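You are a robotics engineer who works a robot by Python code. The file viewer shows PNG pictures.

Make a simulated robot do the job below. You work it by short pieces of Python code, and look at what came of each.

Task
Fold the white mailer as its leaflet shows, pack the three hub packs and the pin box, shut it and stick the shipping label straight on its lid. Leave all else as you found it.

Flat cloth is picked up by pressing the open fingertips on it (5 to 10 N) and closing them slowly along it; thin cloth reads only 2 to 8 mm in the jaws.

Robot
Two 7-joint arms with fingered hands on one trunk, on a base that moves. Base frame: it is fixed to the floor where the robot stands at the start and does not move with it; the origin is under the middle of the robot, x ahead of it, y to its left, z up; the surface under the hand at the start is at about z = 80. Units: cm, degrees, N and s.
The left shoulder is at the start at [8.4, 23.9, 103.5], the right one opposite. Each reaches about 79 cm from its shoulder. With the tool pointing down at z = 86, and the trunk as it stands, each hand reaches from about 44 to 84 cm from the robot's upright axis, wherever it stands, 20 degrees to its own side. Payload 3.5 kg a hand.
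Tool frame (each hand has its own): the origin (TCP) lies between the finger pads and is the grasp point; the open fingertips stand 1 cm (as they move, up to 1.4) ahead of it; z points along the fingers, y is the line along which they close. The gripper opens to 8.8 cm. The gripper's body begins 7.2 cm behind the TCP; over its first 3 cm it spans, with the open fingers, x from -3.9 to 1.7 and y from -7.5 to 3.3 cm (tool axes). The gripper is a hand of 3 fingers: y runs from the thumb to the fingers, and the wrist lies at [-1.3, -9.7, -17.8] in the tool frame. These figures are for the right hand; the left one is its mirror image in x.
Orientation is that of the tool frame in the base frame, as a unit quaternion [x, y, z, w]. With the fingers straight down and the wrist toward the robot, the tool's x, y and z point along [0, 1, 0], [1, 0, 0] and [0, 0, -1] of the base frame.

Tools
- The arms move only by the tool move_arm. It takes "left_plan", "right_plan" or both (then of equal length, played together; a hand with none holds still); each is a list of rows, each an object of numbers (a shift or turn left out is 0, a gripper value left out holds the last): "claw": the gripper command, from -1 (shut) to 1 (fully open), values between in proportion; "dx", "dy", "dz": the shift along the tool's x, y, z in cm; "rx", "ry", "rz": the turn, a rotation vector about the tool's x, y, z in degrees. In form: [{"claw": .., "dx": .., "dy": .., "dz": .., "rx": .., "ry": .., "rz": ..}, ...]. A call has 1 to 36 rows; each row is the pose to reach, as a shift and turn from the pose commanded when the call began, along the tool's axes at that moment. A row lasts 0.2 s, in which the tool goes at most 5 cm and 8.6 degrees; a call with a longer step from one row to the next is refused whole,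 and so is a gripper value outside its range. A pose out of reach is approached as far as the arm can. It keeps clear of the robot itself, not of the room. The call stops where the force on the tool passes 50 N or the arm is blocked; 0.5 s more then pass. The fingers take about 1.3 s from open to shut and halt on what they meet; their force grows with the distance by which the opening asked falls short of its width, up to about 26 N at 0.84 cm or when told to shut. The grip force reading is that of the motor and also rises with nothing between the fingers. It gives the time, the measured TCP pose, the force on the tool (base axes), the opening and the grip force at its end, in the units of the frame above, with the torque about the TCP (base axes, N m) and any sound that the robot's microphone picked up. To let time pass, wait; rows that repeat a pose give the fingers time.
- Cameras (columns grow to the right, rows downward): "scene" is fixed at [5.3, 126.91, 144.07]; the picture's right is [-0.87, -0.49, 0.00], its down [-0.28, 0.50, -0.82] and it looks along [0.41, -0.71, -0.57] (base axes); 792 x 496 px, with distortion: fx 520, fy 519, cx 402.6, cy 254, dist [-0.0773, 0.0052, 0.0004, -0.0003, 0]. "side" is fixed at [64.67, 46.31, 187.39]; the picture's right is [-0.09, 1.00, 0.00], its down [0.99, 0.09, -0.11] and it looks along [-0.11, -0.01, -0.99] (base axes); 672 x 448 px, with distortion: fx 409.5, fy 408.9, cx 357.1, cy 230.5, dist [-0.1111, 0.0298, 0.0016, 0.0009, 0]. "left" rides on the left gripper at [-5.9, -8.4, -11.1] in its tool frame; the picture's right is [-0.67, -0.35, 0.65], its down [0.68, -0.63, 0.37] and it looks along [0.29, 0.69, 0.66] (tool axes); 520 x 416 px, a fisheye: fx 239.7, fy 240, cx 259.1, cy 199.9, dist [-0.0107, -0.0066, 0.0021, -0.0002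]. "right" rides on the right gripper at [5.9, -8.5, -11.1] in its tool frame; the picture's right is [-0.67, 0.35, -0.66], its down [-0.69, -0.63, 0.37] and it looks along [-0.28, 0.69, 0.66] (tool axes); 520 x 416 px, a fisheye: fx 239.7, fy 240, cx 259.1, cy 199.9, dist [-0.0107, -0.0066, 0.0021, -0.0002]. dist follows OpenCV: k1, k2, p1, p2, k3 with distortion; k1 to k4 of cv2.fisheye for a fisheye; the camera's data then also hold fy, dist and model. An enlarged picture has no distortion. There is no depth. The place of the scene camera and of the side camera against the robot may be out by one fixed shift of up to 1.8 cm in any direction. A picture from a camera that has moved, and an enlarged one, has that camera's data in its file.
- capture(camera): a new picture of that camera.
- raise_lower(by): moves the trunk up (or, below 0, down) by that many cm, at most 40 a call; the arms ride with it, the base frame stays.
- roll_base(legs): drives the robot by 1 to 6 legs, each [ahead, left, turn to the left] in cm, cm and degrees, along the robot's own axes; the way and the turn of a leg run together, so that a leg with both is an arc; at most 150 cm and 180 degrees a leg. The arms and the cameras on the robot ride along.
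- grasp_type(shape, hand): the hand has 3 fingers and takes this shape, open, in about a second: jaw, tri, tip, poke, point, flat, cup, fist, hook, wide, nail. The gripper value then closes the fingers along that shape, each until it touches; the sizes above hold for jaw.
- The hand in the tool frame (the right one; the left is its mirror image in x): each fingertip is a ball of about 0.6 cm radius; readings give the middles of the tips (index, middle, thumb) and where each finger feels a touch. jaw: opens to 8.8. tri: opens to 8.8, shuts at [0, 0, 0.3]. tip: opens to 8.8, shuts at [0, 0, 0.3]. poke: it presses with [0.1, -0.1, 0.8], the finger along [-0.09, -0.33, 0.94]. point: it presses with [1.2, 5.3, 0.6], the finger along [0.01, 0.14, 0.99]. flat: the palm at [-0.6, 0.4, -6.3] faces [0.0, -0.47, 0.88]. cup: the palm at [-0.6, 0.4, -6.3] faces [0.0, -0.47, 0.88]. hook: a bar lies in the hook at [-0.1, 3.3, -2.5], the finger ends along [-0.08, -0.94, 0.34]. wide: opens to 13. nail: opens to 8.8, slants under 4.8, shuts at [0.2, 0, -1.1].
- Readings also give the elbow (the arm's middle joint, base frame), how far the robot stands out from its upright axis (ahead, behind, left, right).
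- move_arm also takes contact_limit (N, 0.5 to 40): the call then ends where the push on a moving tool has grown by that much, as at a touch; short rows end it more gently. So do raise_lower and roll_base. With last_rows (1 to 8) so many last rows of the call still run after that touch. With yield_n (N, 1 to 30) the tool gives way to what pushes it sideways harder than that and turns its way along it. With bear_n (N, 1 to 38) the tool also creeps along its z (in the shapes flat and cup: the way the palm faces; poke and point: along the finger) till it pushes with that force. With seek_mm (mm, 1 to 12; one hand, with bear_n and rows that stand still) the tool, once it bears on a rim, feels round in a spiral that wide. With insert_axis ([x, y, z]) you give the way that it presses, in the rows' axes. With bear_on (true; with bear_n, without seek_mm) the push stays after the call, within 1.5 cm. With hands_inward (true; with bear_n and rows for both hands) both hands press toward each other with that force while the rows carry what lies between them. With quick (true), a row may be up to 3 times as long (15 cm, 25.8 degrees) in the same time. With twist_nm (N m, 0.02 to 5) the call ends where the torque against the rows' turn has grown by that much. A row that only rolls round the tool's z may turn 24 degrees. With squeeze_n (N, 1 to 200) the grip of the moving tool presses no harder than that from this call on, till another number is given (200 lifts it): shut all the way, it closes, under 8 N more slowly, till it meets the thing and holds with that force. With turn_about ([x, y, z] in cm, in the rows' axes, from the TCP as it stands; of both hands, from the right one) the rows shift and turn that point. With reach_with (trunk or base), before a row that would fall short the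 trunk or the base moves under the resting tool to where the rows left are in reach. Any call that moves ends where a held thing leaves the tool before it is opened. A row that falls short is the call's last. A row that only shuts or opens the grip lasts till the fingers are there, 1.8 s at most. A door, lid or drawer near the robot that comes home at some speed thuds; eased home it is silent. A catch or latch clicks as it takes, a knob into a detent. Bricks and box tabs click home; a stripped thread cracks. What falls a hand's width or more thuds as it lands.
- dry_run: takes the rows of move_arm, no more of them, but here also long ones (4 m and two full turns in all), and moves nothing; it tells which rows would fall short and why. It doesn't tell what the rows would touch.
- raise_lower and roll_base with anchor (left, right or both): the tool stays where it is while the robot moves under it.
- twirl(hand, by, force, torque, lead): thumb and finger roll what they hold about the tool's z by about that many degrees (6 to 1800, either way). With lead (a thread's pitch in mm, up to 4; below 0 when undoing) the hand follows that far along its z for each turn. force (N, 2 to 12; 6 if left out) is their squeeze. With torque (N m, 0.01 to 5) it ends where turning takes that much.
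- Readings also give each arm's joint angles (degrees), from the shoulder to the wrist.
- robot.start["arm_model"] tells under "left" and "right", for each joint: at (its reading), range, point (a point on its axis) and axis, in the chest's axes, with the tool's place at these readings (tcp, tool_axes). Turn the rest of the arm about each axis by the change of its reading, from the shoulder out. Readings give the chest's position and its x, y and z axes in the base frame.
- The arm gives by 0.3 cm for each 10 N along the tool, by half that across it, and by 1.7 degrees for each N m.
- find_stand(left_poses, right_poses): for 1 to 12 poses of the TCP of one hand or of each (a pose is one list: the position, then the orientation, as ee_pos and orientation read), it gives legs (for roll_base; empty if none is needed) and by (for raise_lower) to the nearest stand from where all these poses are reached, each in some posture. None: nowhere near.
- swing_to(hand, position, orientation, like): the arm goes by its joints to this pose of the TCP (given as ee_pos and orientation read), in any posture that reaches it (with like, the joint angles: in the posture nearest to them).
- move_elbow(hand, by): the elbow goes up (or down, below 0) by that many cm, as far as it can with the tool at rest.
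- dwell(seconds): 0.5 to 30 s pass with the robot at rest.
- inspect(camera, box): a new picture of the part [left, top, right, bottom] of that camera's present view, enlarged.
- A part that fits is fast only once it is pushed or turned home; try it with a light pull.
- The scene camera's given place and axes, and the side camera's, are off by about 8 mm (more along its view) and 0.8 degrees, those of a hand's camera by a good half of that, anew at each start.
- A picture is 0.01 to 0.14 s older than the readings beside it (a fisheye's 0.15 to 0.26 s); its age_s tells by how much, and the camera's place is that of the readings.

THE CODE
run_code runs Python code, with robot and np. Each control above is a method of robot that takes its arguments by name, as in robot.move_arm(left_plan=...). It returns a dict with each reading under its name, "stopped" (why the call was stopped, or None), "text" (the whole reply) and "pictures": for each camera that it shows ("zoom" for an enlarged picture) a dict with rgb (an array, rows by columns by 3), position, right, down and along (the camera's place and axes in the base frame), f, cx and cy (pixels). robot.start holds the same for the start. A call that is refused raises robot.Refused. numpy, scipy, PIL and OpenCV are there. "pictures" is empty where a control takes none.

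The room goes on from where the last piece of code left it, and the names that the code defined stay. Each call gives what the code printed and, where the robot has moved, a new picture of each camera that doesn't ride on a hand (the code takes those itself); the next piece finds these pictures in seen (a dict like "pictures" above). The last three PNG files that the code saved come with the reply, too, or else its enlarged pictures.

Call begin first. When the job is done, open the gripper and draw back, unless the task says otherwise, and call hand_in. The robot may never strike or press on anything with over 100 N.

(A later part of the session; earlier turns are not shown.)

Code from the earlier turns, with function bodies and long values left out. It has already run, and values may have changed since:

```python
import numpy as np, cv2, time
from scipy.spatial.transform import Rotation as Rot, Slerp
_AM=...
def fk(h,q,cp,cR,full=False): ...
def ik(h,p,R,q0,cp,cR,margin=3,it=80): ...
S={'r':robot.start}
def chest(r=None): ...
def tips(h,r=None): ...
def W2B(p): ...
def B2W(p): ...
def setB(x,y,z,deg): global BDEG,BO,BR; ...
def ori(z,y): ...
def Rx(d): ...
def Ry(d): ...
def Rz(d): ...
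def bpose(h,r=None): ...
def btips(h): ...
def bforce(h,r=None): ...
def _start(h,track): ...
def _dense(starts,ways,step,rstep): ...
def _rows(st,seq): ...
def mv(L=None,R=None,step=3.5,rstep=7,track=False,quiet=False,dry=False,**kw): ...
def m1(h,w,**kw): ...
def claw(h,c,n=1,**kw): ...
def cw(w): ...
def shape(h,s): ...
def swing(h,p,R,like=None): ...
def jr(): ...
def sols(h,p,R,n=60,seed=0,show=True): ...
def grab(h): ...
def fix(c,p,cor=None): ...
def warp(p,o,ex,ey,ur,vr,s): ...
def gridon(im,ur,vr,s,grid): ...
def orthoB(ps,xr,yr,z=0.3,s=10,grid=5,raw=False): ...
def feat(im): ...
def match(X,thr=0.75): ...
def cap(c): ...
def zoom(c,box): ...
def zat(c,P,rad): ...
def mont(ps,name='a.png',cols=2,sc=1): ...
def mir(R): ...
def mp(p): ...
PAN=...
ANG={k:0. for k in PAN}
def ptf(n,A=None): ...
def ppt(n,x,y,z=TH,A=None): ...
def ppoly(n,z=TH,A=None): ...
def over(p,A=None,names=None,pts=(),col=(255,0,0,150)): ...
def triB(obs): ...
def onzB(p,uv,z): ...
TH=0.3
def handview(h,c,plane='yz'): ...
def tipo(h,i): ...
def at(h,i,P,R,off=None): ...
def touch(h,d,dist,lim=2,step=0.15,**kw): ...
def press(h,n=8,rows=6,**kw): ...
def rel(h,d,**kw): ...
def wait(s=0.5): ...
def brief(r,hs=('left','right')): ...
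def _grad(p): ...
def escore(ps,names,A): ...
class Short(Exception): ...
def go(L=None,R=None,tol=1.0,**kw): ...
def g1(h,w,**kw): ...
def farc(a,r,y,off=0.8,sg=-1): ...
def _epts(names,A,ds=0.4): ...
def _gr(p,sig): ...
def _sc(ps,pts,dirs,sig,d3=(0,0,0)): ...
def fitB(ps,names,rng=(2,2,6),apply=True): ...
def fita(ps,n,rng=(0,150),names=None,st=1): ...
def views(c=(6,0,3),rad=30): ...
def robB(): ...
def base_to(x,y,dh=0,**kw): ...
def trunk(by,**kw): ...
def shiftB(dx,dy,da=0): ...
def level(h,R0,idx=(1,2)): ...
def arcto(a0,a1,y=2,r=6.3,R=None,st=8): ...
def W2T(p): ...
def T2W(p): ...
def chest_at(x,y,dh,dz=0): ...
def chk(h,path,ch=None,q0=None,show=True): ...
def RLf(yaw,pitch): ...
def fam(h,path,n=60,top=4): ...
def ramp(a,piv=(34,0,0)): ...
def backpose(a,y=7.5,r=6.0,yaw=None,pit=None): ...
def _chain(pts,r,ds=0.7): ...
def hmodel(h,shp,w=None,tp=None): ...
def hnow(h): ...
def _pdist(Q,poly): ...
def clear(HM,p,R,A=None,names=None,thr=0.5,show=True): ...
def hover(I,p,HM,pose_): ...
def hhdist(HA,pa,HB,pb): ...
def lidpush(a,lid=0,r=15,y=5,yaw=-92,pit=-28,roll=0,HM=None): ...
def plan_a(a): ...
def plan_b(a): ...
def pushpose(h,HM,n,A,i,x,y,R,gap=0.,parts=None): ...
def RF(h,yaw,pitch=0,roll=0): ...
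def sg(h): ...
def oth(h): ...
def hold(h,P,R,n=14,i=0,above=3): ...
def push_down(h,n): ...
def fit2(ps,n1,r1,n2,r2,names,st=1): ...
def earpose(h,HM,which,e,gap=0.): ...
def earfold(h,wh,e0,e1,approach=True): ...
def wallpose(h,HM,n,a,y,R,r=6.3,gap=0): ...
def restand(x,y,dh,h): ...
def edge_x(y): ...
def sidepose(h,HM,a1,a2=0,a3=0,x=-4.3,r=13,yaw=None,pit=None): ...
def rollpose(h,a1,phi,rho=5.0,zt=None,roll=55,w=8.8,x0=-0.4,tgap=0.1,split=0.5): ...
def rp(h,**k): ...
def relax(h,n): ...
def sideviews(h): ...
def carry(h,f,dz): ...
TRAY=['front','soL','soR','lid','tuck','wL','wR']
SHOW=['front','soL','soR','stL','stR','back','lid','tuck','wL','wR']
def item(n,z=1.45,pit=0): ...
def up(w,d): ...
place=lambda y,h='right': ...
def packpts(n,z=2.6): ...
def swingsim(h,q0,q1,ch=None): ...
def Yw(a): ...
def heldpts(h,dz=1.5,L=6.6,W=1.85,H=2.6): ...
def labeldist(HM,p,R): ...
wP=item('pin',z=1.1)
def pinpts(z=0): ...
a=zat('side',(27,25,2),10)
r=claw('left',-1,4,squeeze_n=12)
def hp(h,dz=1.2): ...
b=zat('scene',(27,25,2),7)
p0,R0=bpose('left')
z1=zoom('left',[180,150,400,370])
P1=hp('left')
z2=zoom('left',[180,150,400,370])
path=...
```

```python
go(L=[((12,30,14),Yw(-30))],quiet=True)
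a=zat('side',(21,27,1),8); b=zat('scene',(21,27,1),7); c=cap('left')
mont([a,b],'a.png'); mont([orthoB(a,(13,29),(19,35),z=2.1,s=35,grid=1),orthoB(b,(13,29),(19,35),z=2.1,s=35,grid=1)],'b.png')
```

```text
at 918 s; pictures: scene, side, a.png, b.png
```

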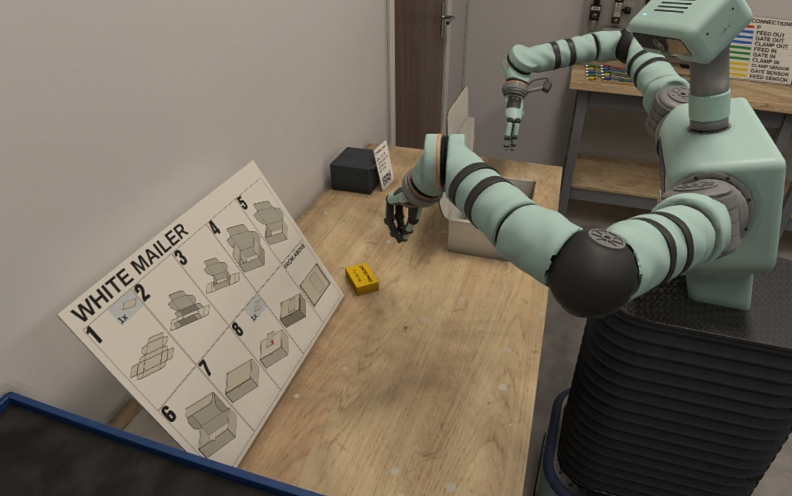

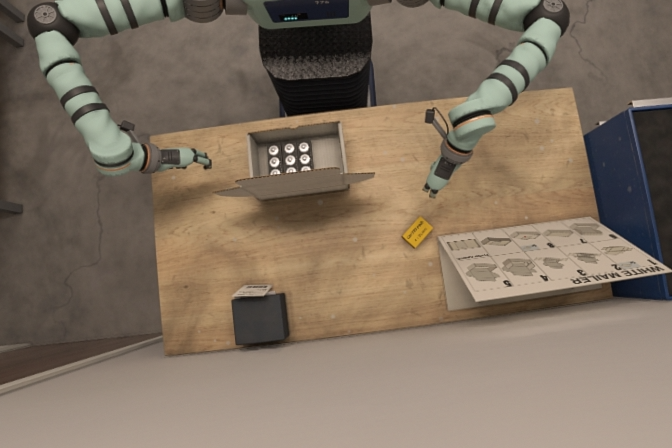

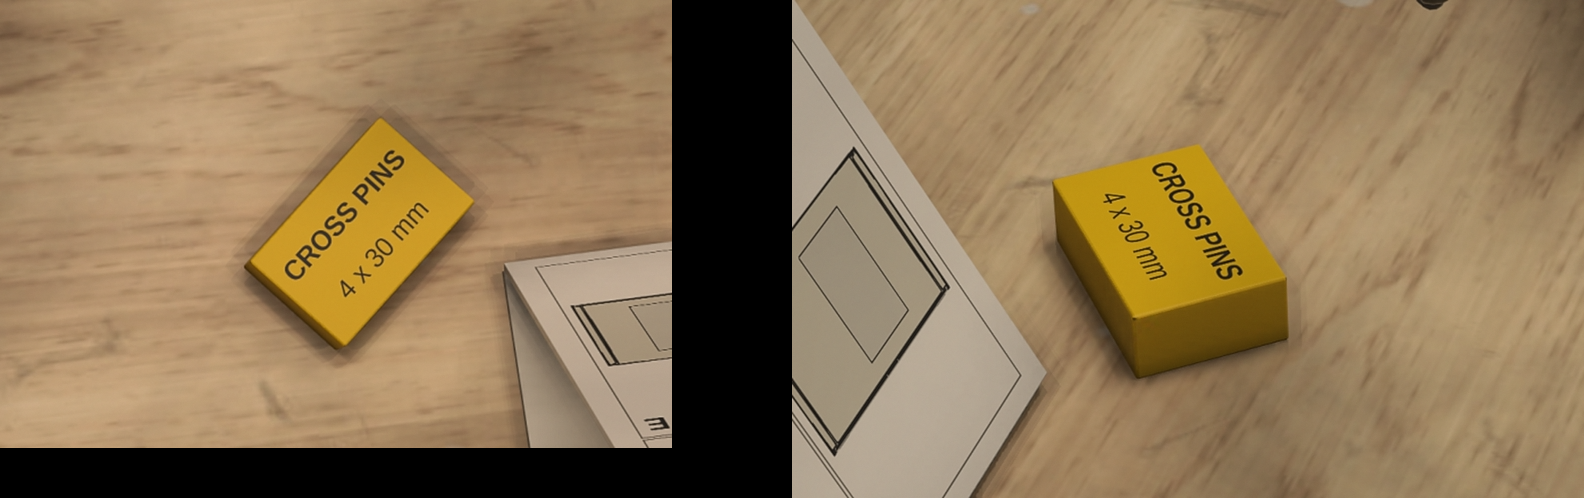

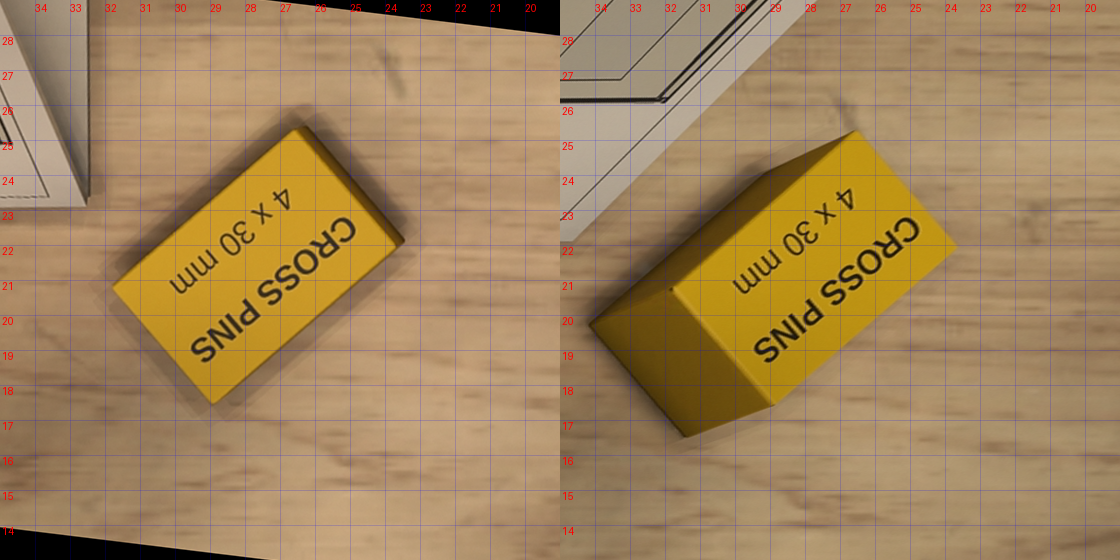

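```python
wP=(np.array([21.39,27.74,1.15]),Yw(41.3))
app=[((17,30,9),Yw(10)),up(wP,5),wP]
car=[up(wP,2),((16,30,3.5),Yw(5)),((7,29,4),Yw(-45)),((0,21,4.5),Yw(-55)),((0,19,11),Yw(-55)),((-0.3,10,11),Yw(-30)),((0,6.9,11),Yw(0)),((0.3,6.9,1.5),Yw(0))]
chk('left',app+car); HM=hmodel('left','jaw',5.8)
for p_ in app+car: clear(HM,np.array(p_[0],float),p_[1],thr=4.0)
```

```text
e=0.0 mg=38 [ 90.  73. -71. 106.  84. -86.  98.] elbow [-11.  52.  29.] wrist [ 7. 30. 27.]
  e=0.0 mg=39 [  96.   55.  -78.   87.   91. -107.  133.] elbow [-5. 44. 27.] wrist [13. 22. 24.]
  e=0.0 mg=39 [  92.   53.  -80.   85.   84. -102.  133.] elbow [-5. 43. 25.] wrist [13. 22. 19.]
  e=0.0 mg=39 [  93.   54.  -79.   86.   87. -104.  133.] elbow [-5. 44. 26.] wrist [13. 22. 21.]
  e=0.0 mg=36 [ 84.  73. -73. 108.  75. -77.  95.] elbow [-12.  52.  26.] wrist [ 6. 30. 21.]
  e=0.0 mg=24 [ 79.  89. -72. 120.  95. -45.  24.] elbow [-18.  57.  29.] wrist [ 1. 37. 22.]
  e=0.0 mg=10 [ 82.  84. -72. 134.  85. -51.  39.] elbow [-16.  56.  28.] wrist [-5. 30. 22.]
  e=0.0 mg=10 [ 92.  83. -69. 134.  99. -59.  42.] elbow [-15.  54.  31.] wrist [-5. 28. 29.]
  e=0.0 mg=11 [105.  60. -77. 133.  86. -85. 102.] elbow [-6. 44. 32.] wrist [-8. 16. 29.]
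  e=0.0 mg=18 [ 119.   44.  -87.  126.  100. -105.  146.] elbow [-4. 35. 36.] wrist [-10.   8.  29.]
  e=0.0 mg=21 [ 107.   39.  -94.  123.   84. -104.  150.] elbow [-3. 34. 29.] wrist [-9.  8. 19.]
    wL:cam 3.2
    wL:wrist 3.1
    wL:wrist 1.9, table:middle 0.3
    wL:wrist 2.0, table:middle 2.3
    wL:cam 3.9, table:middle 2.7
    table:middle 3.2
    table:middle 3.7
    
    lid:middle 3.9, feL:thumb 2.8, beL:middle 3.2, soL:thumb 2.3, stL:thumb 2.2, siL:thumb 2.4
    lid:middle 3.5, stL:middle 3.7, siL:middle 3.6
    base:middle 0.4, front:ring 2.9, back:middle 2.5, lid:middle 3.7, feL:palm 3.1, beL:middle 2.9, soL:palm 2.8, stL:palm 2.2, siL:palm 2.1, table:middle 0.7
at 918 s; pictures: none, as the robot has not moved
```

```python
wP=(np.array([21.39,27.74,1.15]),Yw(40))
go(L=[app[0]+(cw(5.9),),up(wP,5)],step=2,rstep=6,contact_limit=4,quiet=True)
go(L=[wP],step=0.5,contact_limit=3); print(btips('left'))
r=claw('left',-1,5,squeeze_n=14); brief(r,['left'])
assert 3.8<S['r']['left_width']<5.0
def hp(h,dz=1.15):
    p,R=bpose(h); return [p+R@np.array([a*3.42,b*2.22,dz-z]) for a in(-1,1) for b in(-1,1) for z in (0,2.1)]
z0=zoom('left',[180,150,400,370]); P0=hp('left')
p0,R0=bpose('left'); go(L=[(p0+[0,0,2],R0)],step=0.6,quiet=True)
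go(L=car[1:3],step=1.5,rstep=5); z1=zoom('left',[180,150,400,370]); P1=hp('left')
go(L=car[3:4],step=1.5,rstep=5); z2=zoom('left',[180,150,400,370]); P2=hp('left')
mont([over(z0,names=[],pts=P0),over(z1,names=[],pts=P1),over(z2,names=[],pts=P2)],'a.png',cols=3)
```

```text
t=926 [l p=[21.57 27.85  1.22] F=[-0.  -0.5 -0.1] w=5.85 g=0.0]
[[24.56 29.76  0.89]
 [23.77 30.89  0.92]
 [18.75 25.57  1.1 ]]
t=928 [l p=[21.56 27.86  1.22] F=[ 0.7 -0.7  0.2] w=3.86 g=14.1]
  | left_touch: [[-0.51, 2.22, 0.32], [1.01, 2.21, 0.34], [0.01, -2.29, 0.25]]
t=933 [l p=[ 7.14 29.03  4.02] F=[-1.5 -0.7  0.4] w=3.87 g=14.0]
  | left_touch: [[-0.47, 2.17, 0.29], [0.89, 2.17, 0.32], [0.01, -2.32, 0.21]]
t=935 [l p=[-0.11 20.99  4.58] F=[ 0.3 -0.6 -0.1] w=3.87 g=13.6]
  | left_touch: [[-0.58, 2.19, 0.31], [0.93, 2.19, 0.32], [0.0, -2.23, 0.14]]
at 935 s; pictures: scene, side, a.png
```

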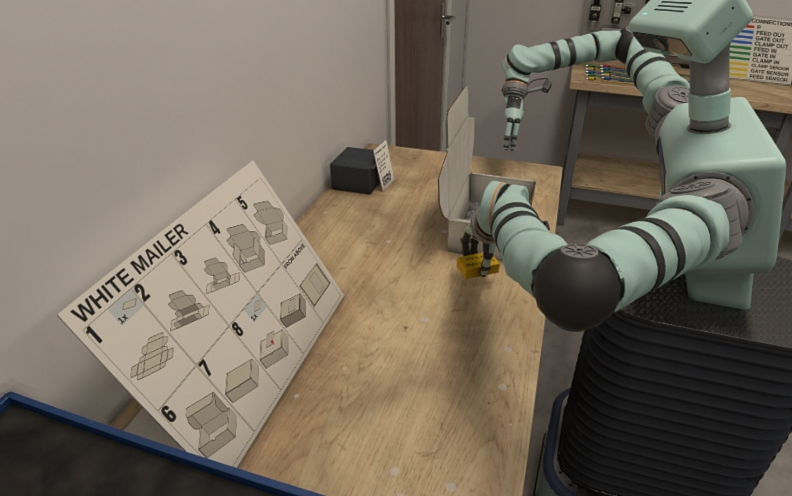

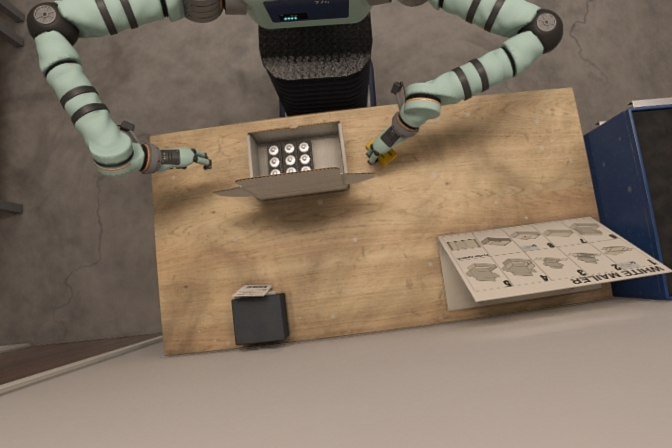

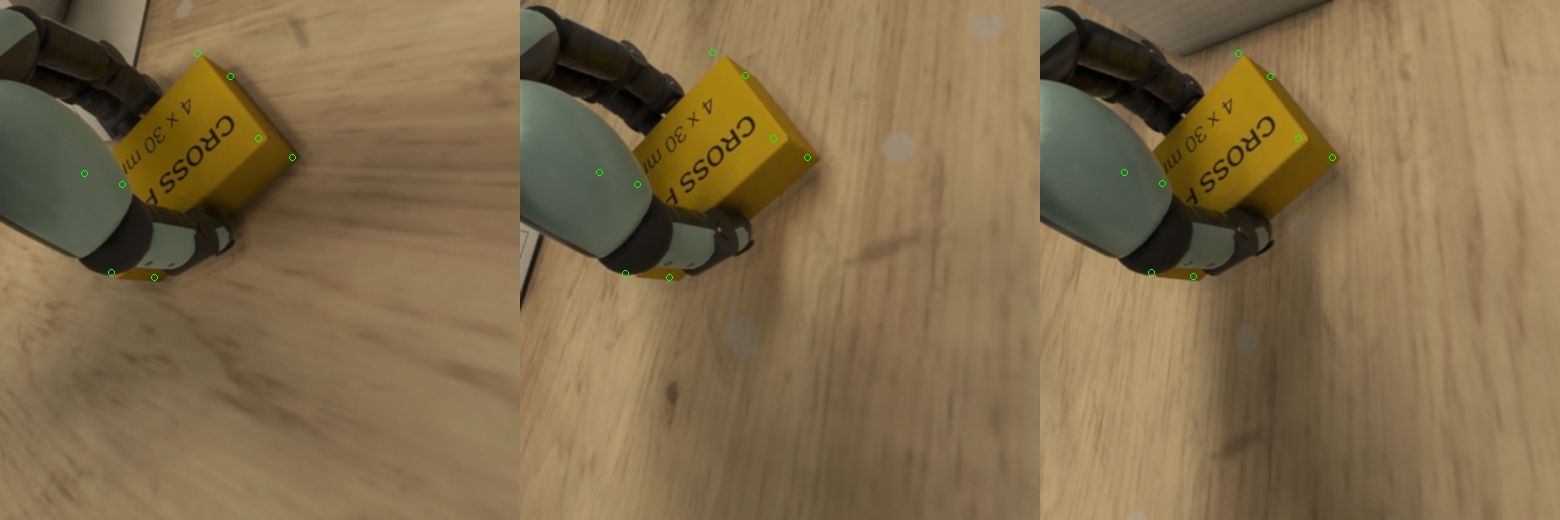

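```python
go(L=[((0,20,11),Yw(-55)),((-0.3,10,11),Yw(-30)),((0,7.1,11),Yw(0))],step=1.5,rstep=5)
go(L=[((0.3,7.1,6),Yw(0)),((0.3,7.1,1.9),Yw(0))],step=0.5,contact_limit=3)
z1=cap('left')
go(L=[((0.3,5.7,1.75),Yw(0))],step=0.2,contact_limit=5)
r=touch('left',(0,0,-1),0.8,lim=2.5,step=0.15); print(bpose('left')[0])
z2=cap('left'); a=zat('side',(0,2,4),15)
mont([z1,z2,over(a,names=SHOW)],'a.png')
```

```text
t=939 [l p=[ 0.19  7.08 10.87] F=[ 0.4  0.3 -0.8] w=3.87 g=13.6]
  | left_touch: [[-0.47, 2.21, 0.34], [0.9, 2.14, 0.21], [0.03, -2.26, 0.26]]
t=944 [l p=[0.09 7.03 1.88] F=[ 0.4 -0.2 -0.6] w=3.84 g=13.4]
  | left_touch: [[-0.57, 2.19, 0.23], [1.02, 2.16, 0.36], [0.01, -2.36, 0.24]]
t=945 [l p=[0.55 5.78 1.69] F=[ 0.3  1.  -0.3] w=3.79 g=14.1]
  | left_touch: [[-0.44, 2.24, 0.27], [1.0, 2.26, 0.37], [0.08, -2.32, 0.21]]
t=947 STOP: stopped in row 4 (left hand): the force on the tool changed by as much as was asked; the commanded pose now li [l p=[0.26 5.6  1.54] F=[-0.4 -0.4  1.4] w=3.79 g=14.1]
  | left_touch: [[-0.57, 2.11, 0.3], [1.0, 2.25, 0.31], [0.13, -2.25, 0.15]]
[0.26 5.6  1.54]
at 947 s; pictures: scene, side, a.png
```

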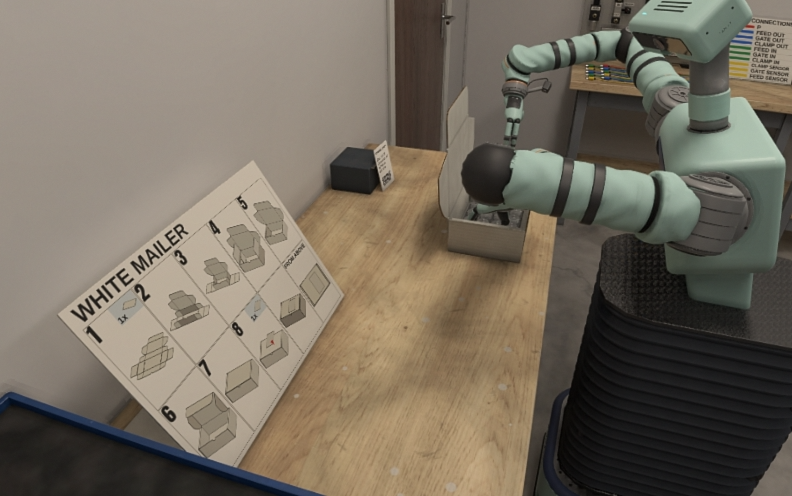

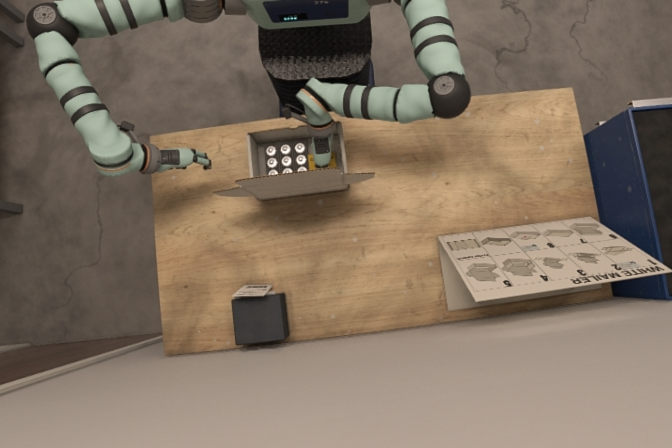

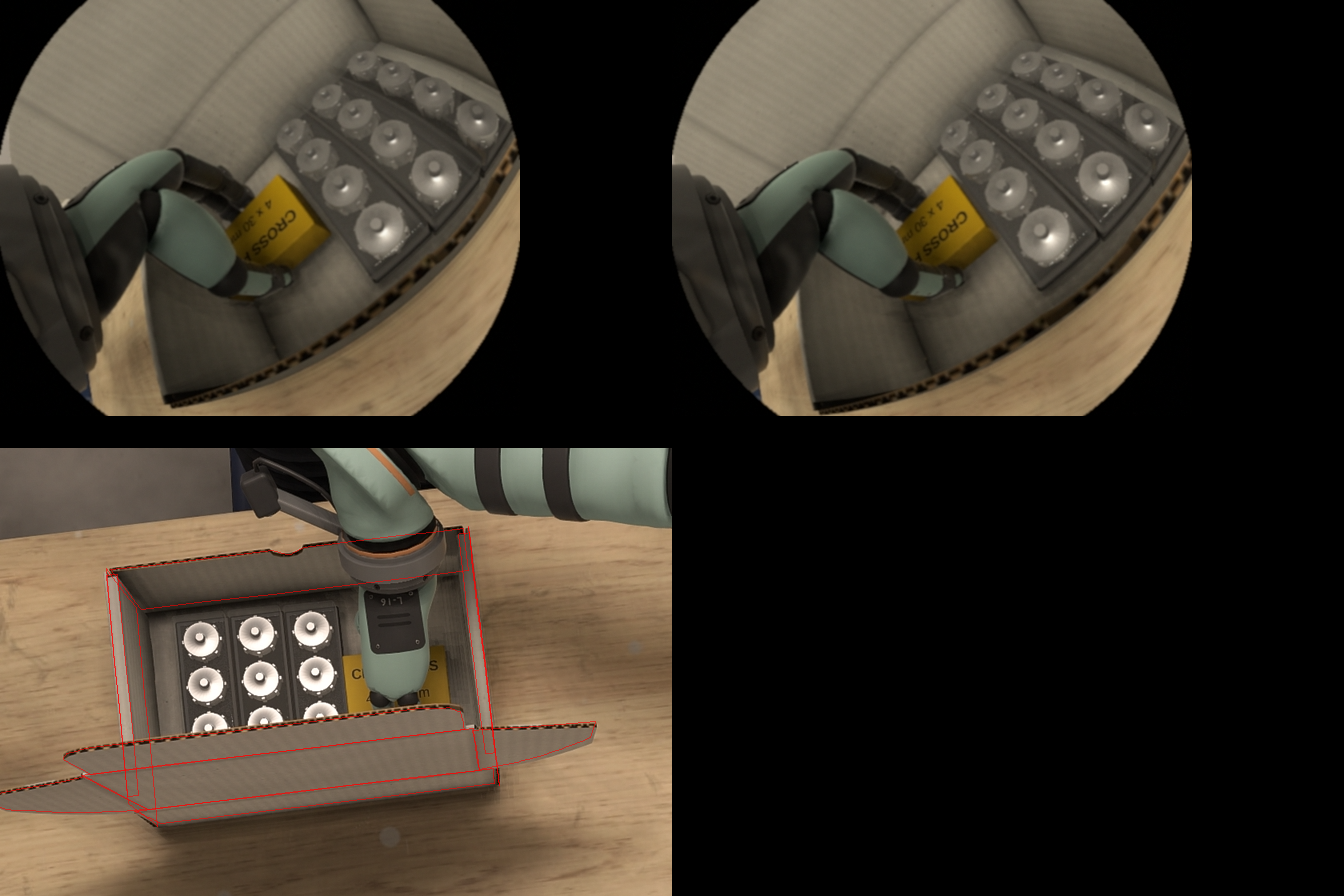

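```python
r=claw('left',cw(5.6),2); brief(r,['left'])
p0,R0=bpose('left')
go(L=[(p0+[0,0,3],R0),((0,6,11),R0)],step=1.2,contact_limit=4,quiet=True)
cl=cap('left')
go(L=[((-0.3,10,11.5),Yw(-30)),((-1,20,12),Yw(-60)),((0,25,12),Yw(-80))],step=2.5); jr()
a=zat('side',(2,0,6),17); b=zat('scene',(3,0,13),19); c=cap('right'); d=cap('left')
fitB([a,b],TRAY,rng=(0.8,0.8,3))
for n,rg in(('back',(78,92)),('lid',(-6,8)),('tuck',(-8,8)),('wL',(-8,8)),('wR',(-8,8))): print(n,fita([a,b,c,d],n,rg,names=[n] if n!='back' else ['back','lid','tuck']))
mont([over(a,names=SHOW),over(b,names=SHOW)],'a.png')
mont([orthoB(a,(-9,9),(-13,13),z=1.0,s=26,grid=1),orthoB(cl,(-9,9),(-13,13),z=1.0,s=26,grid=1)],'b.png')
```

```text
t=948 [l p=[0.28 5.6  1.51] F=[ 0.  -0.3 -0.3] w=5.54 g=0.1]
t=956 [l p=[ 0.03 25.22 11.88] F=[-0.5 -0.8  0.2] w=5.55 g=0.0]
left [ 82.7  91.7 -60.7 124.  134.7 -62.4 -13.3] elbow [-19.32  57.17  31.2 ]
right [107.1  96.6 -95.6 105.  163.1 -77.3 -54.5] elbow [-25.98 -43.44  34.9 ]
blank moved by [-0.07 -0.03 -0.11] now [37.12 29.44 80.  ] 12.85
back 85.0
lid 1.0
tuck 1.0
wL -1.0
wR 0.0
at 956 s; pictures: scene, side, a.png, b.png
```

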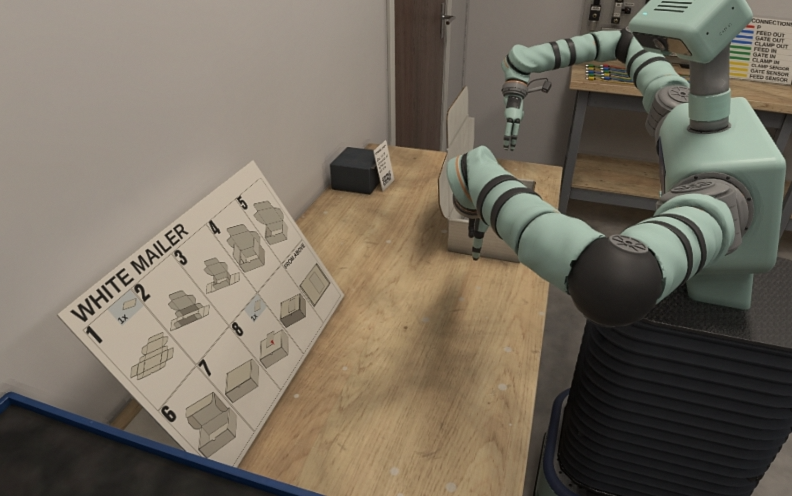

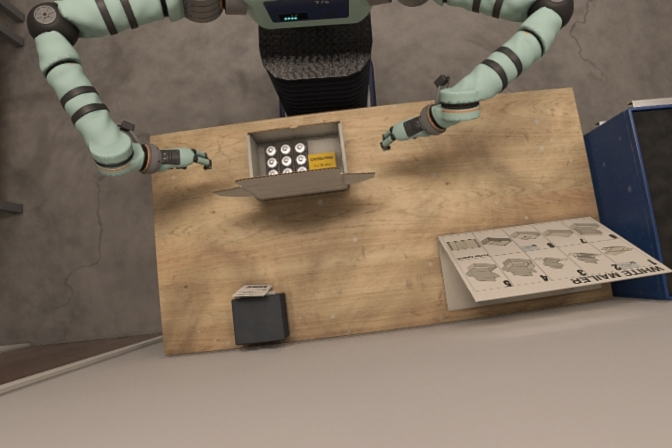

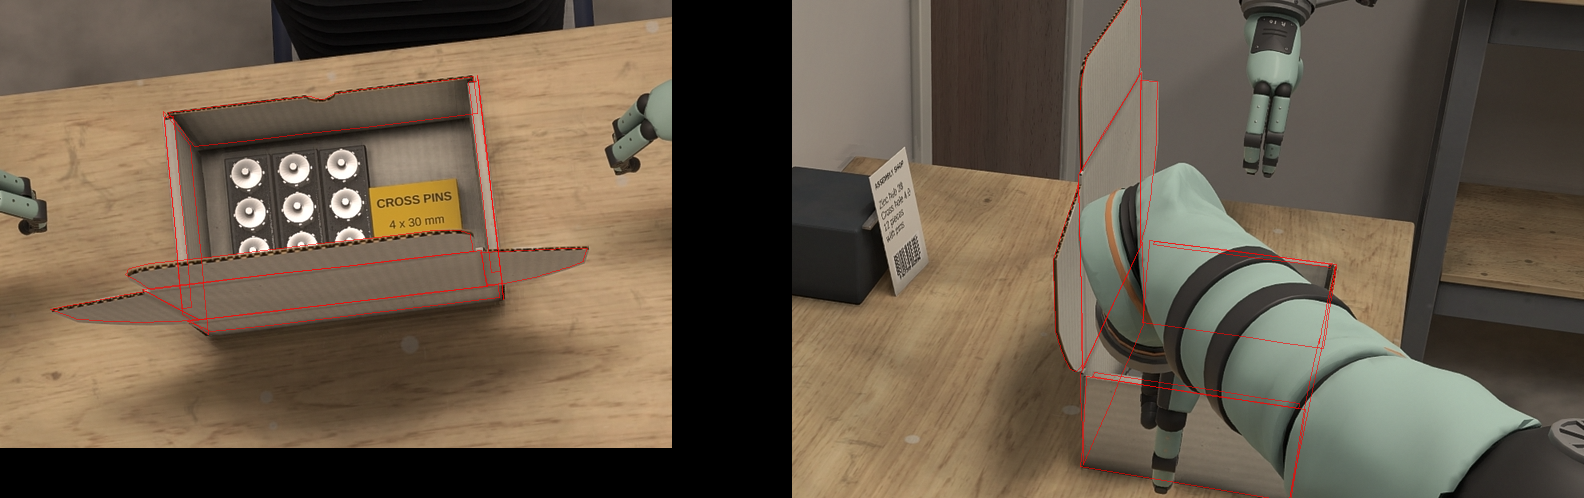

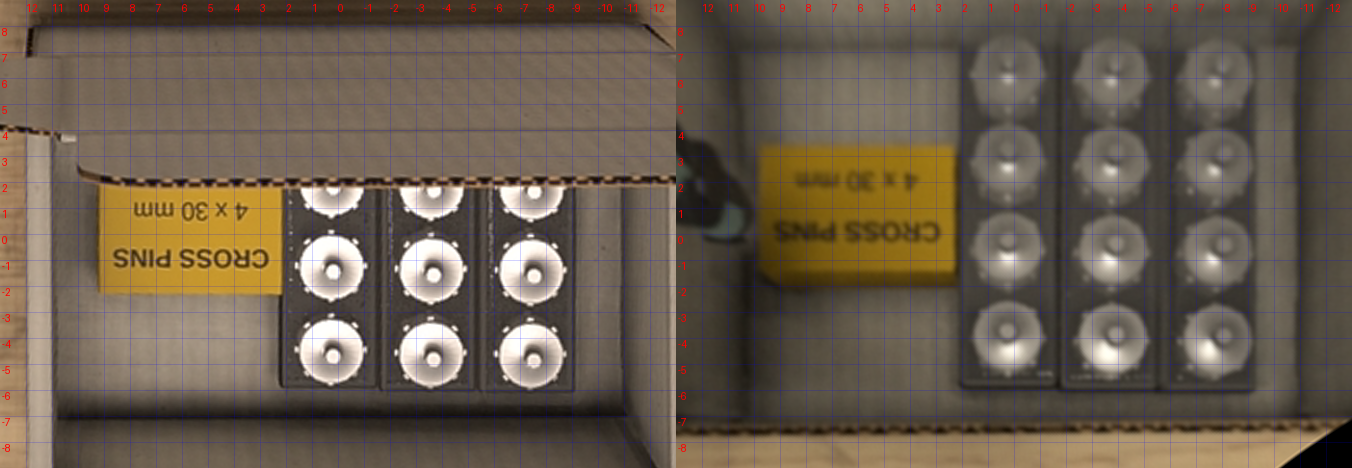

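```python
def tuckpose(h,a,beta,thumb_in=True,lead=0,r=5.5,yy=8.3,A0=None):
    s=sg(h); A={**(A0 or ANG),'tuck':a}
    P=ppt('tuck',30.3+r,s*yy,TH/2,A); Rp=ptf('tuck',{**A,'tuck':a+lead})[0]
    b=np.radians(beta); z=np.array([-np.sin(b),-s*np.cos(b),0]); y=np.array([0,0,-1. if thumb_in else 1.])
    R=Rp@ori(z,y); return (P-R@np.array([0,0,0.3]),R),A
rs=np.random.default_rng(0)
def famq(h,path,ch,n=14,seeds=()):
    m=_AM[h]; out=[]
    for k in range(n+len(seeds)):
        q0=np.array(seeds[k],float) if k<len(seeds) else rs.uniform(m['rng'][:,0]+15,m['rng'][:,1]-15)
        q,e=ik(h,B2W(path[0][0]),BR@path[0][1],q0,*ch,margin=15,it=60)
        if e>0.1: continue
        o=chk(h,path,ch,q,show=False)
        if max(x[0] for x in o)<0.1: out.append((min(x[1] for x in o),o[0][2],o[-1][2]))
    return sorted(out,key=lambda x:-x[0])
HM=hmodel('right','jaw',0.3)
t0=time.time()
SE=[[30,85,-20,100,-55,95,65],[70,55,-72,115,70,-60,40],[40,60,-30,100,60,-30,-60],[40,60,-30,100,-60,30,60],[40,60,-30,100,100,-60,-90]]
for st in [(-47,0,0,0),(-47,0,0,8)]:
  ch=chest_at(*st)
  for ti in (True,False):
    for beta in (0,30,55):
        ps_=[tuckpose('right',a,beta,ti) for a in range(0,121,15)]
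        cl=min((v[0],n,v[1]) for (w_,A) in ps_ for n,v in clear(HM,w_[0],w_[1],A,names=[n for n in PAN if n!='tuck'],show=False).items())
        f=famq('right',[p[0] for p in ps_],ch,n=0,seeds=SE)
        print(st,ti,beta,'clr %.1f %s %s'%cl,[(round(x[0]),x[1].round().astype(int).tolist(),x[2].round().astype(int).tolist()) for x in f[:2]])
print(time.time()-t0)
```

```text
(-47, 0, 0, 0) True 0 clr 0.2 wR palm [(26, [71, 75, -46, 116, 73, -11, 116], [55, 44, -31, 83, -28, 87, 33]), (25, [93, 82, -75, 117, 124, 6, 64], [66, 54, -54, 84, -9, 89, 16])]
(-47, 0, 0, 0) True 30 clr 1.9 soR cam [(13, [72, 59, -22, 110, 99, -72, 104], [39, 41, -26, 102, -7, 58, 13]), (13, [90, 76, -52, 111, 103, -46, 99], [33, 20, -5, 101, -45, 63, 41])]
(-47, 0, 0, 0) True 55 clr -1.0 siR cam []
(-47, 0, 0, 0) False 0 clr 2.1 wR index [(27, [85, 39, -31, 52, -74, 134, -26], [55, 57, -17, 117, -108, 77, -68]), (27, [86, 41, -36, 52, -69, 132, -27], [57, 61, -21, 117, -104, 72, -67])]
(-47, 0, 0, 0) False 30 clr 3.4 lid index [(8, [106, 43, -61, 43, -83, 149, -31], [57, 73, -36, 136, -143, 46, 4]), (8, [106, 43, -61, 43, -83, 149, -31], [57, 73, -36, 136, -143, 46, 4])]
(-47, 0, 0, 0) False 55 clr 3.5 lid index []
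(-47, 0, 0, 8) True 0 clr 0.2 wR palm [(28, [76, 76, -68, 115, 108, 10, 66], [60, 47, -55, 74, -19, 100, 9]), (15, [64, 72, -51, 115, 19, -3, 157], [47, 29, -18, 73, -54, 103, 31])]
(-47, 0, 0, 8) True 30 clr 1.9 soR cam [(15, [59, 52, -19, 114, 89, -70, 99], [38, 40, -34, 91, -10, 73, 0]), (15, [77, 73, -50, 115, 89, -40, 99], [30, 20, -10, 90, -43, 76, 24])]
(-47, 0, 0, 8) True 55 clr -1.0 siR cam [(5, [71, 44, -19, 110, 96, -109, 106], [20, 3, -5, 97, -43, 66, 10])]
(-47, 0, 0, 8) False 0 clr 2.1 wR index [(28, [79, 38, -36, 51, -77, 136, -37], [45, 54, -21, 116, -111, 70, -74]), (27, [80, 40, -40, 51, -72, 134, -38], [47, 58, -25, 117, -107, 65, -72])]
(-47, 0, 0, 8) False 30 clr 3.4 lid index [(11, [94, 42, -52, 49, -89, 142, -29], [39, 59, -30, 133, -151, 46, -11]), (10, [96, 43, -58, 49, -82, 140, -29], [45, 66, -38, 133, -154, 40, 1])]
(-47, 0, 0, 8) False 55 clr 3.5 lid index []
8.307026147842407
at 956 s; pictures: none, as the robot has not moved
```

```python
base_to(-47,0,0,anchor='both'); trunk(7); brief(S['r']); jr()
def swingclear(h,q0,q1,shp='jaw',w=4,show=True):
    cp,cR=chest(); HM=hmodel(h,shp,w); best=(99,); far=0; P=[]
    for t in np.linspace(0,1,25):
        q=q0+(q1-q0)*t; p,R,pts,ax=fk(h,q,cp,cR,True); pb,Rb=W2B(p),BR.T@R; P.append(pb)
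        c=min((v[0],n,str(v[1]),round(t,2)) for n,v in clear(HM,pb,Rb,show=False).items()); best=min(best,c)
    P=np.array(P)
    if show: print('swing clr',best,'box of path',P.min(0).round(0),P.max(0).round(0))
    return best[0]
g0,A0=tuckpose('right',0,5,False)
pre=(g0[0]+[-4,-28,0],g0[1])
qb=chk('right',[g0,(g0[0]+[0,-12,0],g0[1]),pre],q0=[79,38,-36,51,-77,136,-37])[-1][2]
for stg in [((2,-38,24),Yw(70)),((5,-40,26),Yw(45))]:
    qa=chk('right',[stg])[-1][2]; swingclear('right',qa,qb)
```

```text
robot at [-46.66  -0.37   0.35]
trunk [-20.9, 24.6] chest [-44.86  -0.42  33.14] 
t=960 [l p=[ 0.11 25.19 18.7 ] F=[-0.1  0.   0.3] w=5.55 g=0.0] [r p=[ -0.09 -24.27  18.76] F=[-0.1 -0.4 -0.2] w=4.05 g=0.0]
left [ 58.9  79.6 -39.  104.2 140.1 -83.7 -21.1] elbow [-24.67  49.85  32.98]
right [ 68.8  79.6 -51.4 102.2 146.9 -83.5 -31.2] elbow [-23.14 -50.02  35.02]
  e=0.0 mg=3 [ 88.  31. -56.  24. -89. 161. -66.] elbow [ -9. -28.  31.] wrist [ 20. -26.  30.]
  e=2.4 mg=3 [ 89.  51. -84.  37. -66. 161. -75.] elbow [-12. -38.  34.] wrist [ 17. -39.  31.]
  e=6.6 mg=3 [ 82.  75. -84.  50. -67. 161. -80.] elbow [-20. -48.  36.] wrist [  8. -54.  32.]
  e=0.0 mg=8 [ 67.  92. -49.  88. 156. -90. -31.] elbow [-28. -52.  38.] wrist [ -0. -48.  42.]
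swing clr (np.float64(17.31248779216958), 'wR', 'index', np.float64(0.88)) box of path [  2. -51.  23.] [ 24. -33.  41.]
  e=0.0 mg=22 [ 71.  95. -51.  89. 142. -78. -11.] elbow [-29. -52.  39.] wrist [ -1. -48.  44.]
swing clr (np.float64(17.51840163795159), 'wR', 'index', np.float64(0.88)) box of path [  3. -50.  26.] [ 23. -33.  42.]
at 960 s; pictures: scene, side
```

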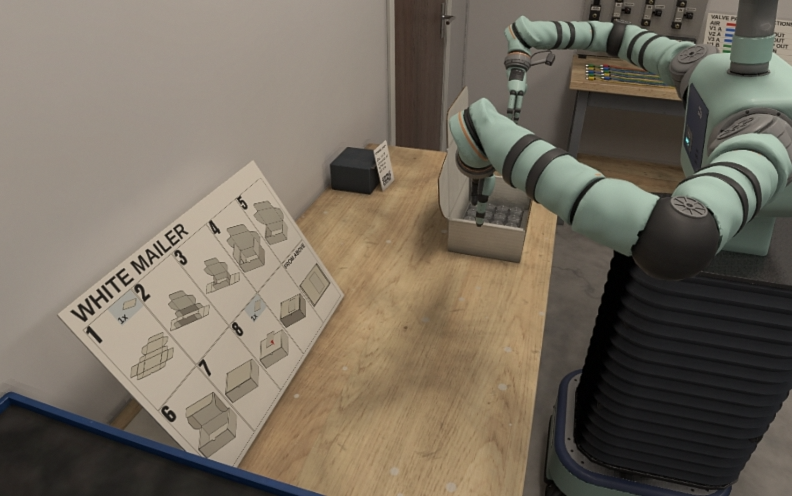

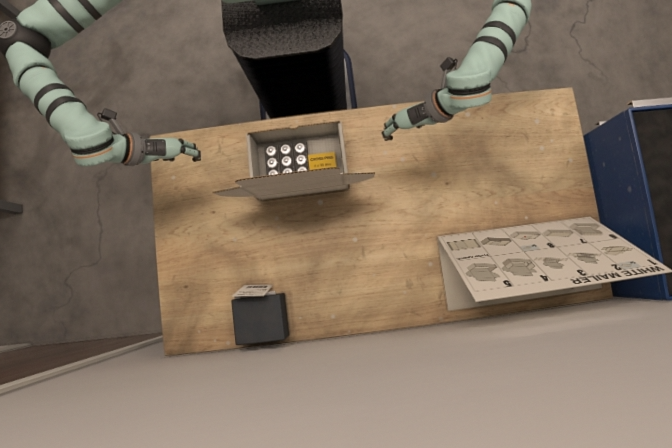

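```python
SE2=SE+[[79,38,-36,51,-77,136,-37],[72,59,-22,110,99,-72,104],[60,60,-40,90,-60,110,-30]]
for st in [(-43.5,0,0),(-43.5,-8,0),(-44,-8,10),(-50,0,0)]:
  ch=chest_at(*st)
  for ti,beta in ((False,0),(False,-12),(True,15),(True,25)):
        ps_=[tuckpose('right',a,beta,ti,lead=5) for a in range(0,121,15)]
        cl=min((v[0],n,v[1]) for (w_,A) in ps_ for n,v in clear(HM,w_[0],w_[1],A,names=[n for n in PAN if n!='tuck'],show=False).items())
        pth=[(ps_[0][0][0]-ps_[0][0][1][:,2]*8,ps_[0][0][1])]+[p[0] for p in ps_]
        f=famq('right',pth,ch,n=0,seeds=SE2)
        print(st,ti,beta,'clr %.1f %s %s'%cl,[(round(x[0]),x[1].round().astype(int).tolist(),x[2].round().astype(int).tolist()) for x in f[:2]])
```

```text
(-43.5, 0, 0) False 0 clr 2.0 wR index []
(-43.5, 0, 0) False -12 clr 0.8 wR index []
(-43.5, 0, 0) True 15 clr 1.1 wR ring [(24, [39, 56, -7, 111, -103, 51, -131], [48, 46, -52, 80, -138, -91, -130]), (24, [45, 72, -24, 111, 112, -31, 66], [41, 38, -35, 80, -27, 89, 9])]
(-43.5, 0, 0) True 25 clr 2.3 wR ring [(20, [46, 61, -11, 112, 102, -60, 83], [38, 40, -40, 85, -14, 82, -2]), (19, [49, 68, -18, 112, 104, -50, 80], [35, 36, -32, 85, -22, 82, 4])]
(-43.5, -8, 0) False 0 clr 2.0 wR index [(27, [75, 37, -38, 51, -79, 136, -43], [50, 46, -35, 117, -124, 62, -60]), (27, [75, 37, -38, 51, -79, 136, -43], [50, 46, -35, 117, -124, 62, -60])]
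(-43.5, -8, 0) False -12 clr 0.8 wR index [(27, [76, 38, -55, 46, -61, 137, -60], [65, 55, -50, 110, -102, 56, -73]), (27, [86, 42, -83, 46, -41, 137, -72], [92, 64, -87, 111, -71, 28, -75])]
(-43.5, -8, 0) True 15 clr 1.1 wR ring [(25, [47, 49, -17, 115, 84, -51, 92], [47, 32, -44, 79, -21, 80, 5]), (25, [49, 55, -22, 115, 83, -44, 93], [45, 30, -39, 79, -26, 80, 9])]
(-43.5, -8, 0) True 25 clr 2.3 wR ring [(21, [54, 51, -19, 115, 86, -63, 98], [37, 24, -31, 83, -29, 74, 7]), (21, [55, 53, -21, 115, 86, -60, 98], [36, 23, -30, 83, -31, 74, 9])]
(-44, -8, 10) False 0 clr 2.0 wR index [(19, [61, 50, -26, 66, -73, 128, -32], [38, 57, -24, 125, -124, 60, -55]), (19, [61, 51, -27, 66, -72, 127, -32], [38, 58, -25, 125, -124, 59, -54])]
(-44, -8, 10) False -12 clr 0.8 wR index [(26, [57, 45, -24, 63, -71, 131, -43], [42, 54, -23, 118, -117, 73, -75]), (26, [57, 46, -26, 63, -69, 130, -44], [43, 56, -24, 118, -115, 71, -74])]
(-44, -8, 10) True 15 clr 1.1 wR ring [(17, [32, 60, -5, 122, 84, -47, 96], [33, 38, -29, 89, -25, 76, 10]), (17, [33, 67, -9, 122, 82, -40, 97], [31, 34, -24, 89, -31, 76, 14])]
(-44, -8, 10) True 25 clr 2.3 wR ring [(13, [40, 63, -6, 122, 87, -61, 101], [25, 27, -18, 93, -33, 71, 12]), (13, [41, 67, -9, 122, 87, -57, 102], [24, 25, -16, 92, -37, 72, 14])]
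(-50, 0, 0) False 0 clr 2.0 wR index []
(-50, 0, 0) False -12 clr 0.8 wR index []
(-50, 0, 0) True 15 clr 1.1 wR ring [(15, [92, 79, -88, 96, 10, 19, 157], [48, 23, -17, 57, -53, 105, 15]), (15, [92, 79, -88, 96, 10, 19, 157], [48, 23, -17, 57, -53, 105, 15])]
(-50, 0, 0) True 25 clr 2.3 wR ring [(34, [55, 54, -15, 95, 104, -62, 73], [53, 39, -53, 65, -8, 95, -10]), (34, [59, 61, -25, 96, 108, -53, 70], [50, 36, -45, 64, -15, 94, -5])]
at 960 s; pictures: none, as the robot has not moved
```

```python
base_to(-49.5,0,0,anchor='both')
go(L=[((-7,29,11),Yw(-65))],quiet=True)
g0,A0=tuckpose('right',0,25,True,lead=0)
pre=(g0[0]-g0[1][:,2]*8,g0[1])
def slerpR(Ra,Rb,t): return Ra@Rot.from_rotvec(t*Rot.from_matrix(Ra.T@Rb).as_rotvec()).as_matrix()
R0=bpose('right')[1]
path=[((0,-25,24),slerpR(R0,g0[1],0.33)),((2,-24,30),slerpR(R0,g0[1],0.66)),((6,-20,32),g0[1]),pre]
chk('right',path+[g0]); HM=hmodel('right','jaw',4)
for p_ in path+[g0]: clear(HM,np.array(p_[0],float),p_[1],thr=4.0)
go(R=path,step=2.5,rstep=7); jr()
mv(R=[g0]+[tuckpose('right',a,25,True,lead=5)[0] for a in range(10,121,10)],dry=True);
a=zat('side',(8,-10,26),14); b=zat('scene',(8,-8,24),14); c=cap('right')
mont([over(a,names=SHOW,pts=[g0[0]]),over(b,names=SHOW,pts=[g0[0]])],'a.png'); mont([over(c,names=SHOW,pts=[g0[0]]),over(cap('left'),names=SHOW)],'b.png',sc=1.4)
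```

```text
robot at [-50.06  -0.2    0.15]
  e=0.0 mg=3 [ 70.  81. -52.  91. 161. -79. -14.] elbow [-26. -50.  35.] wrist [  0. -40.  38.]
  e=0.0 mg=4 [ 66.  85. -45.  93. 160. -64.  12.] elbow [-28. -51.  36.] wrist [ -2. -41.  40.]
  e=0.0 mg=23 [ 76.  87. -59. 103. 141. -33.  49.] elbow [-28. -51.  38.] wrist [ -3. -37.  39.]
  e=0.0 mg=31 [ 83.  77. -65.  96. 133. -32.  55.] elbow [-24. -48.  37.] wrist [  1. -32.  39.]
  e=0.0 mg=44 [ 92.  70. -80. 100. 112. -18.  71.] elbow [-20. -45.  39.] wrist [  1. -25.  35.]
    
    
    
    
    tuck:thumb 1.8
t=968 [r p=[ 10.01 -15.88  31.97] F=[-0.3 -0.7  0.1] w=4.05 g=0.0]
left [ 37.   90.4 -35.  116.8 125.  -57.9 -22.4] elbow [-34.35  52.97  33.31]
right [ 72.1  74.2 -48.2  96.2 123.7 -40.1  64.2] elbow [-23.66 -47.72  34.17]
every row is in reach
right fingertips at the last pose, as now bent (base frame): [[41.4, 22.3, 102.1], [42.6, 22.0, 102.7], [44.5, 22.7, 97.8]]
at 968 s; pictures: scene, side, a.png, b.png
```

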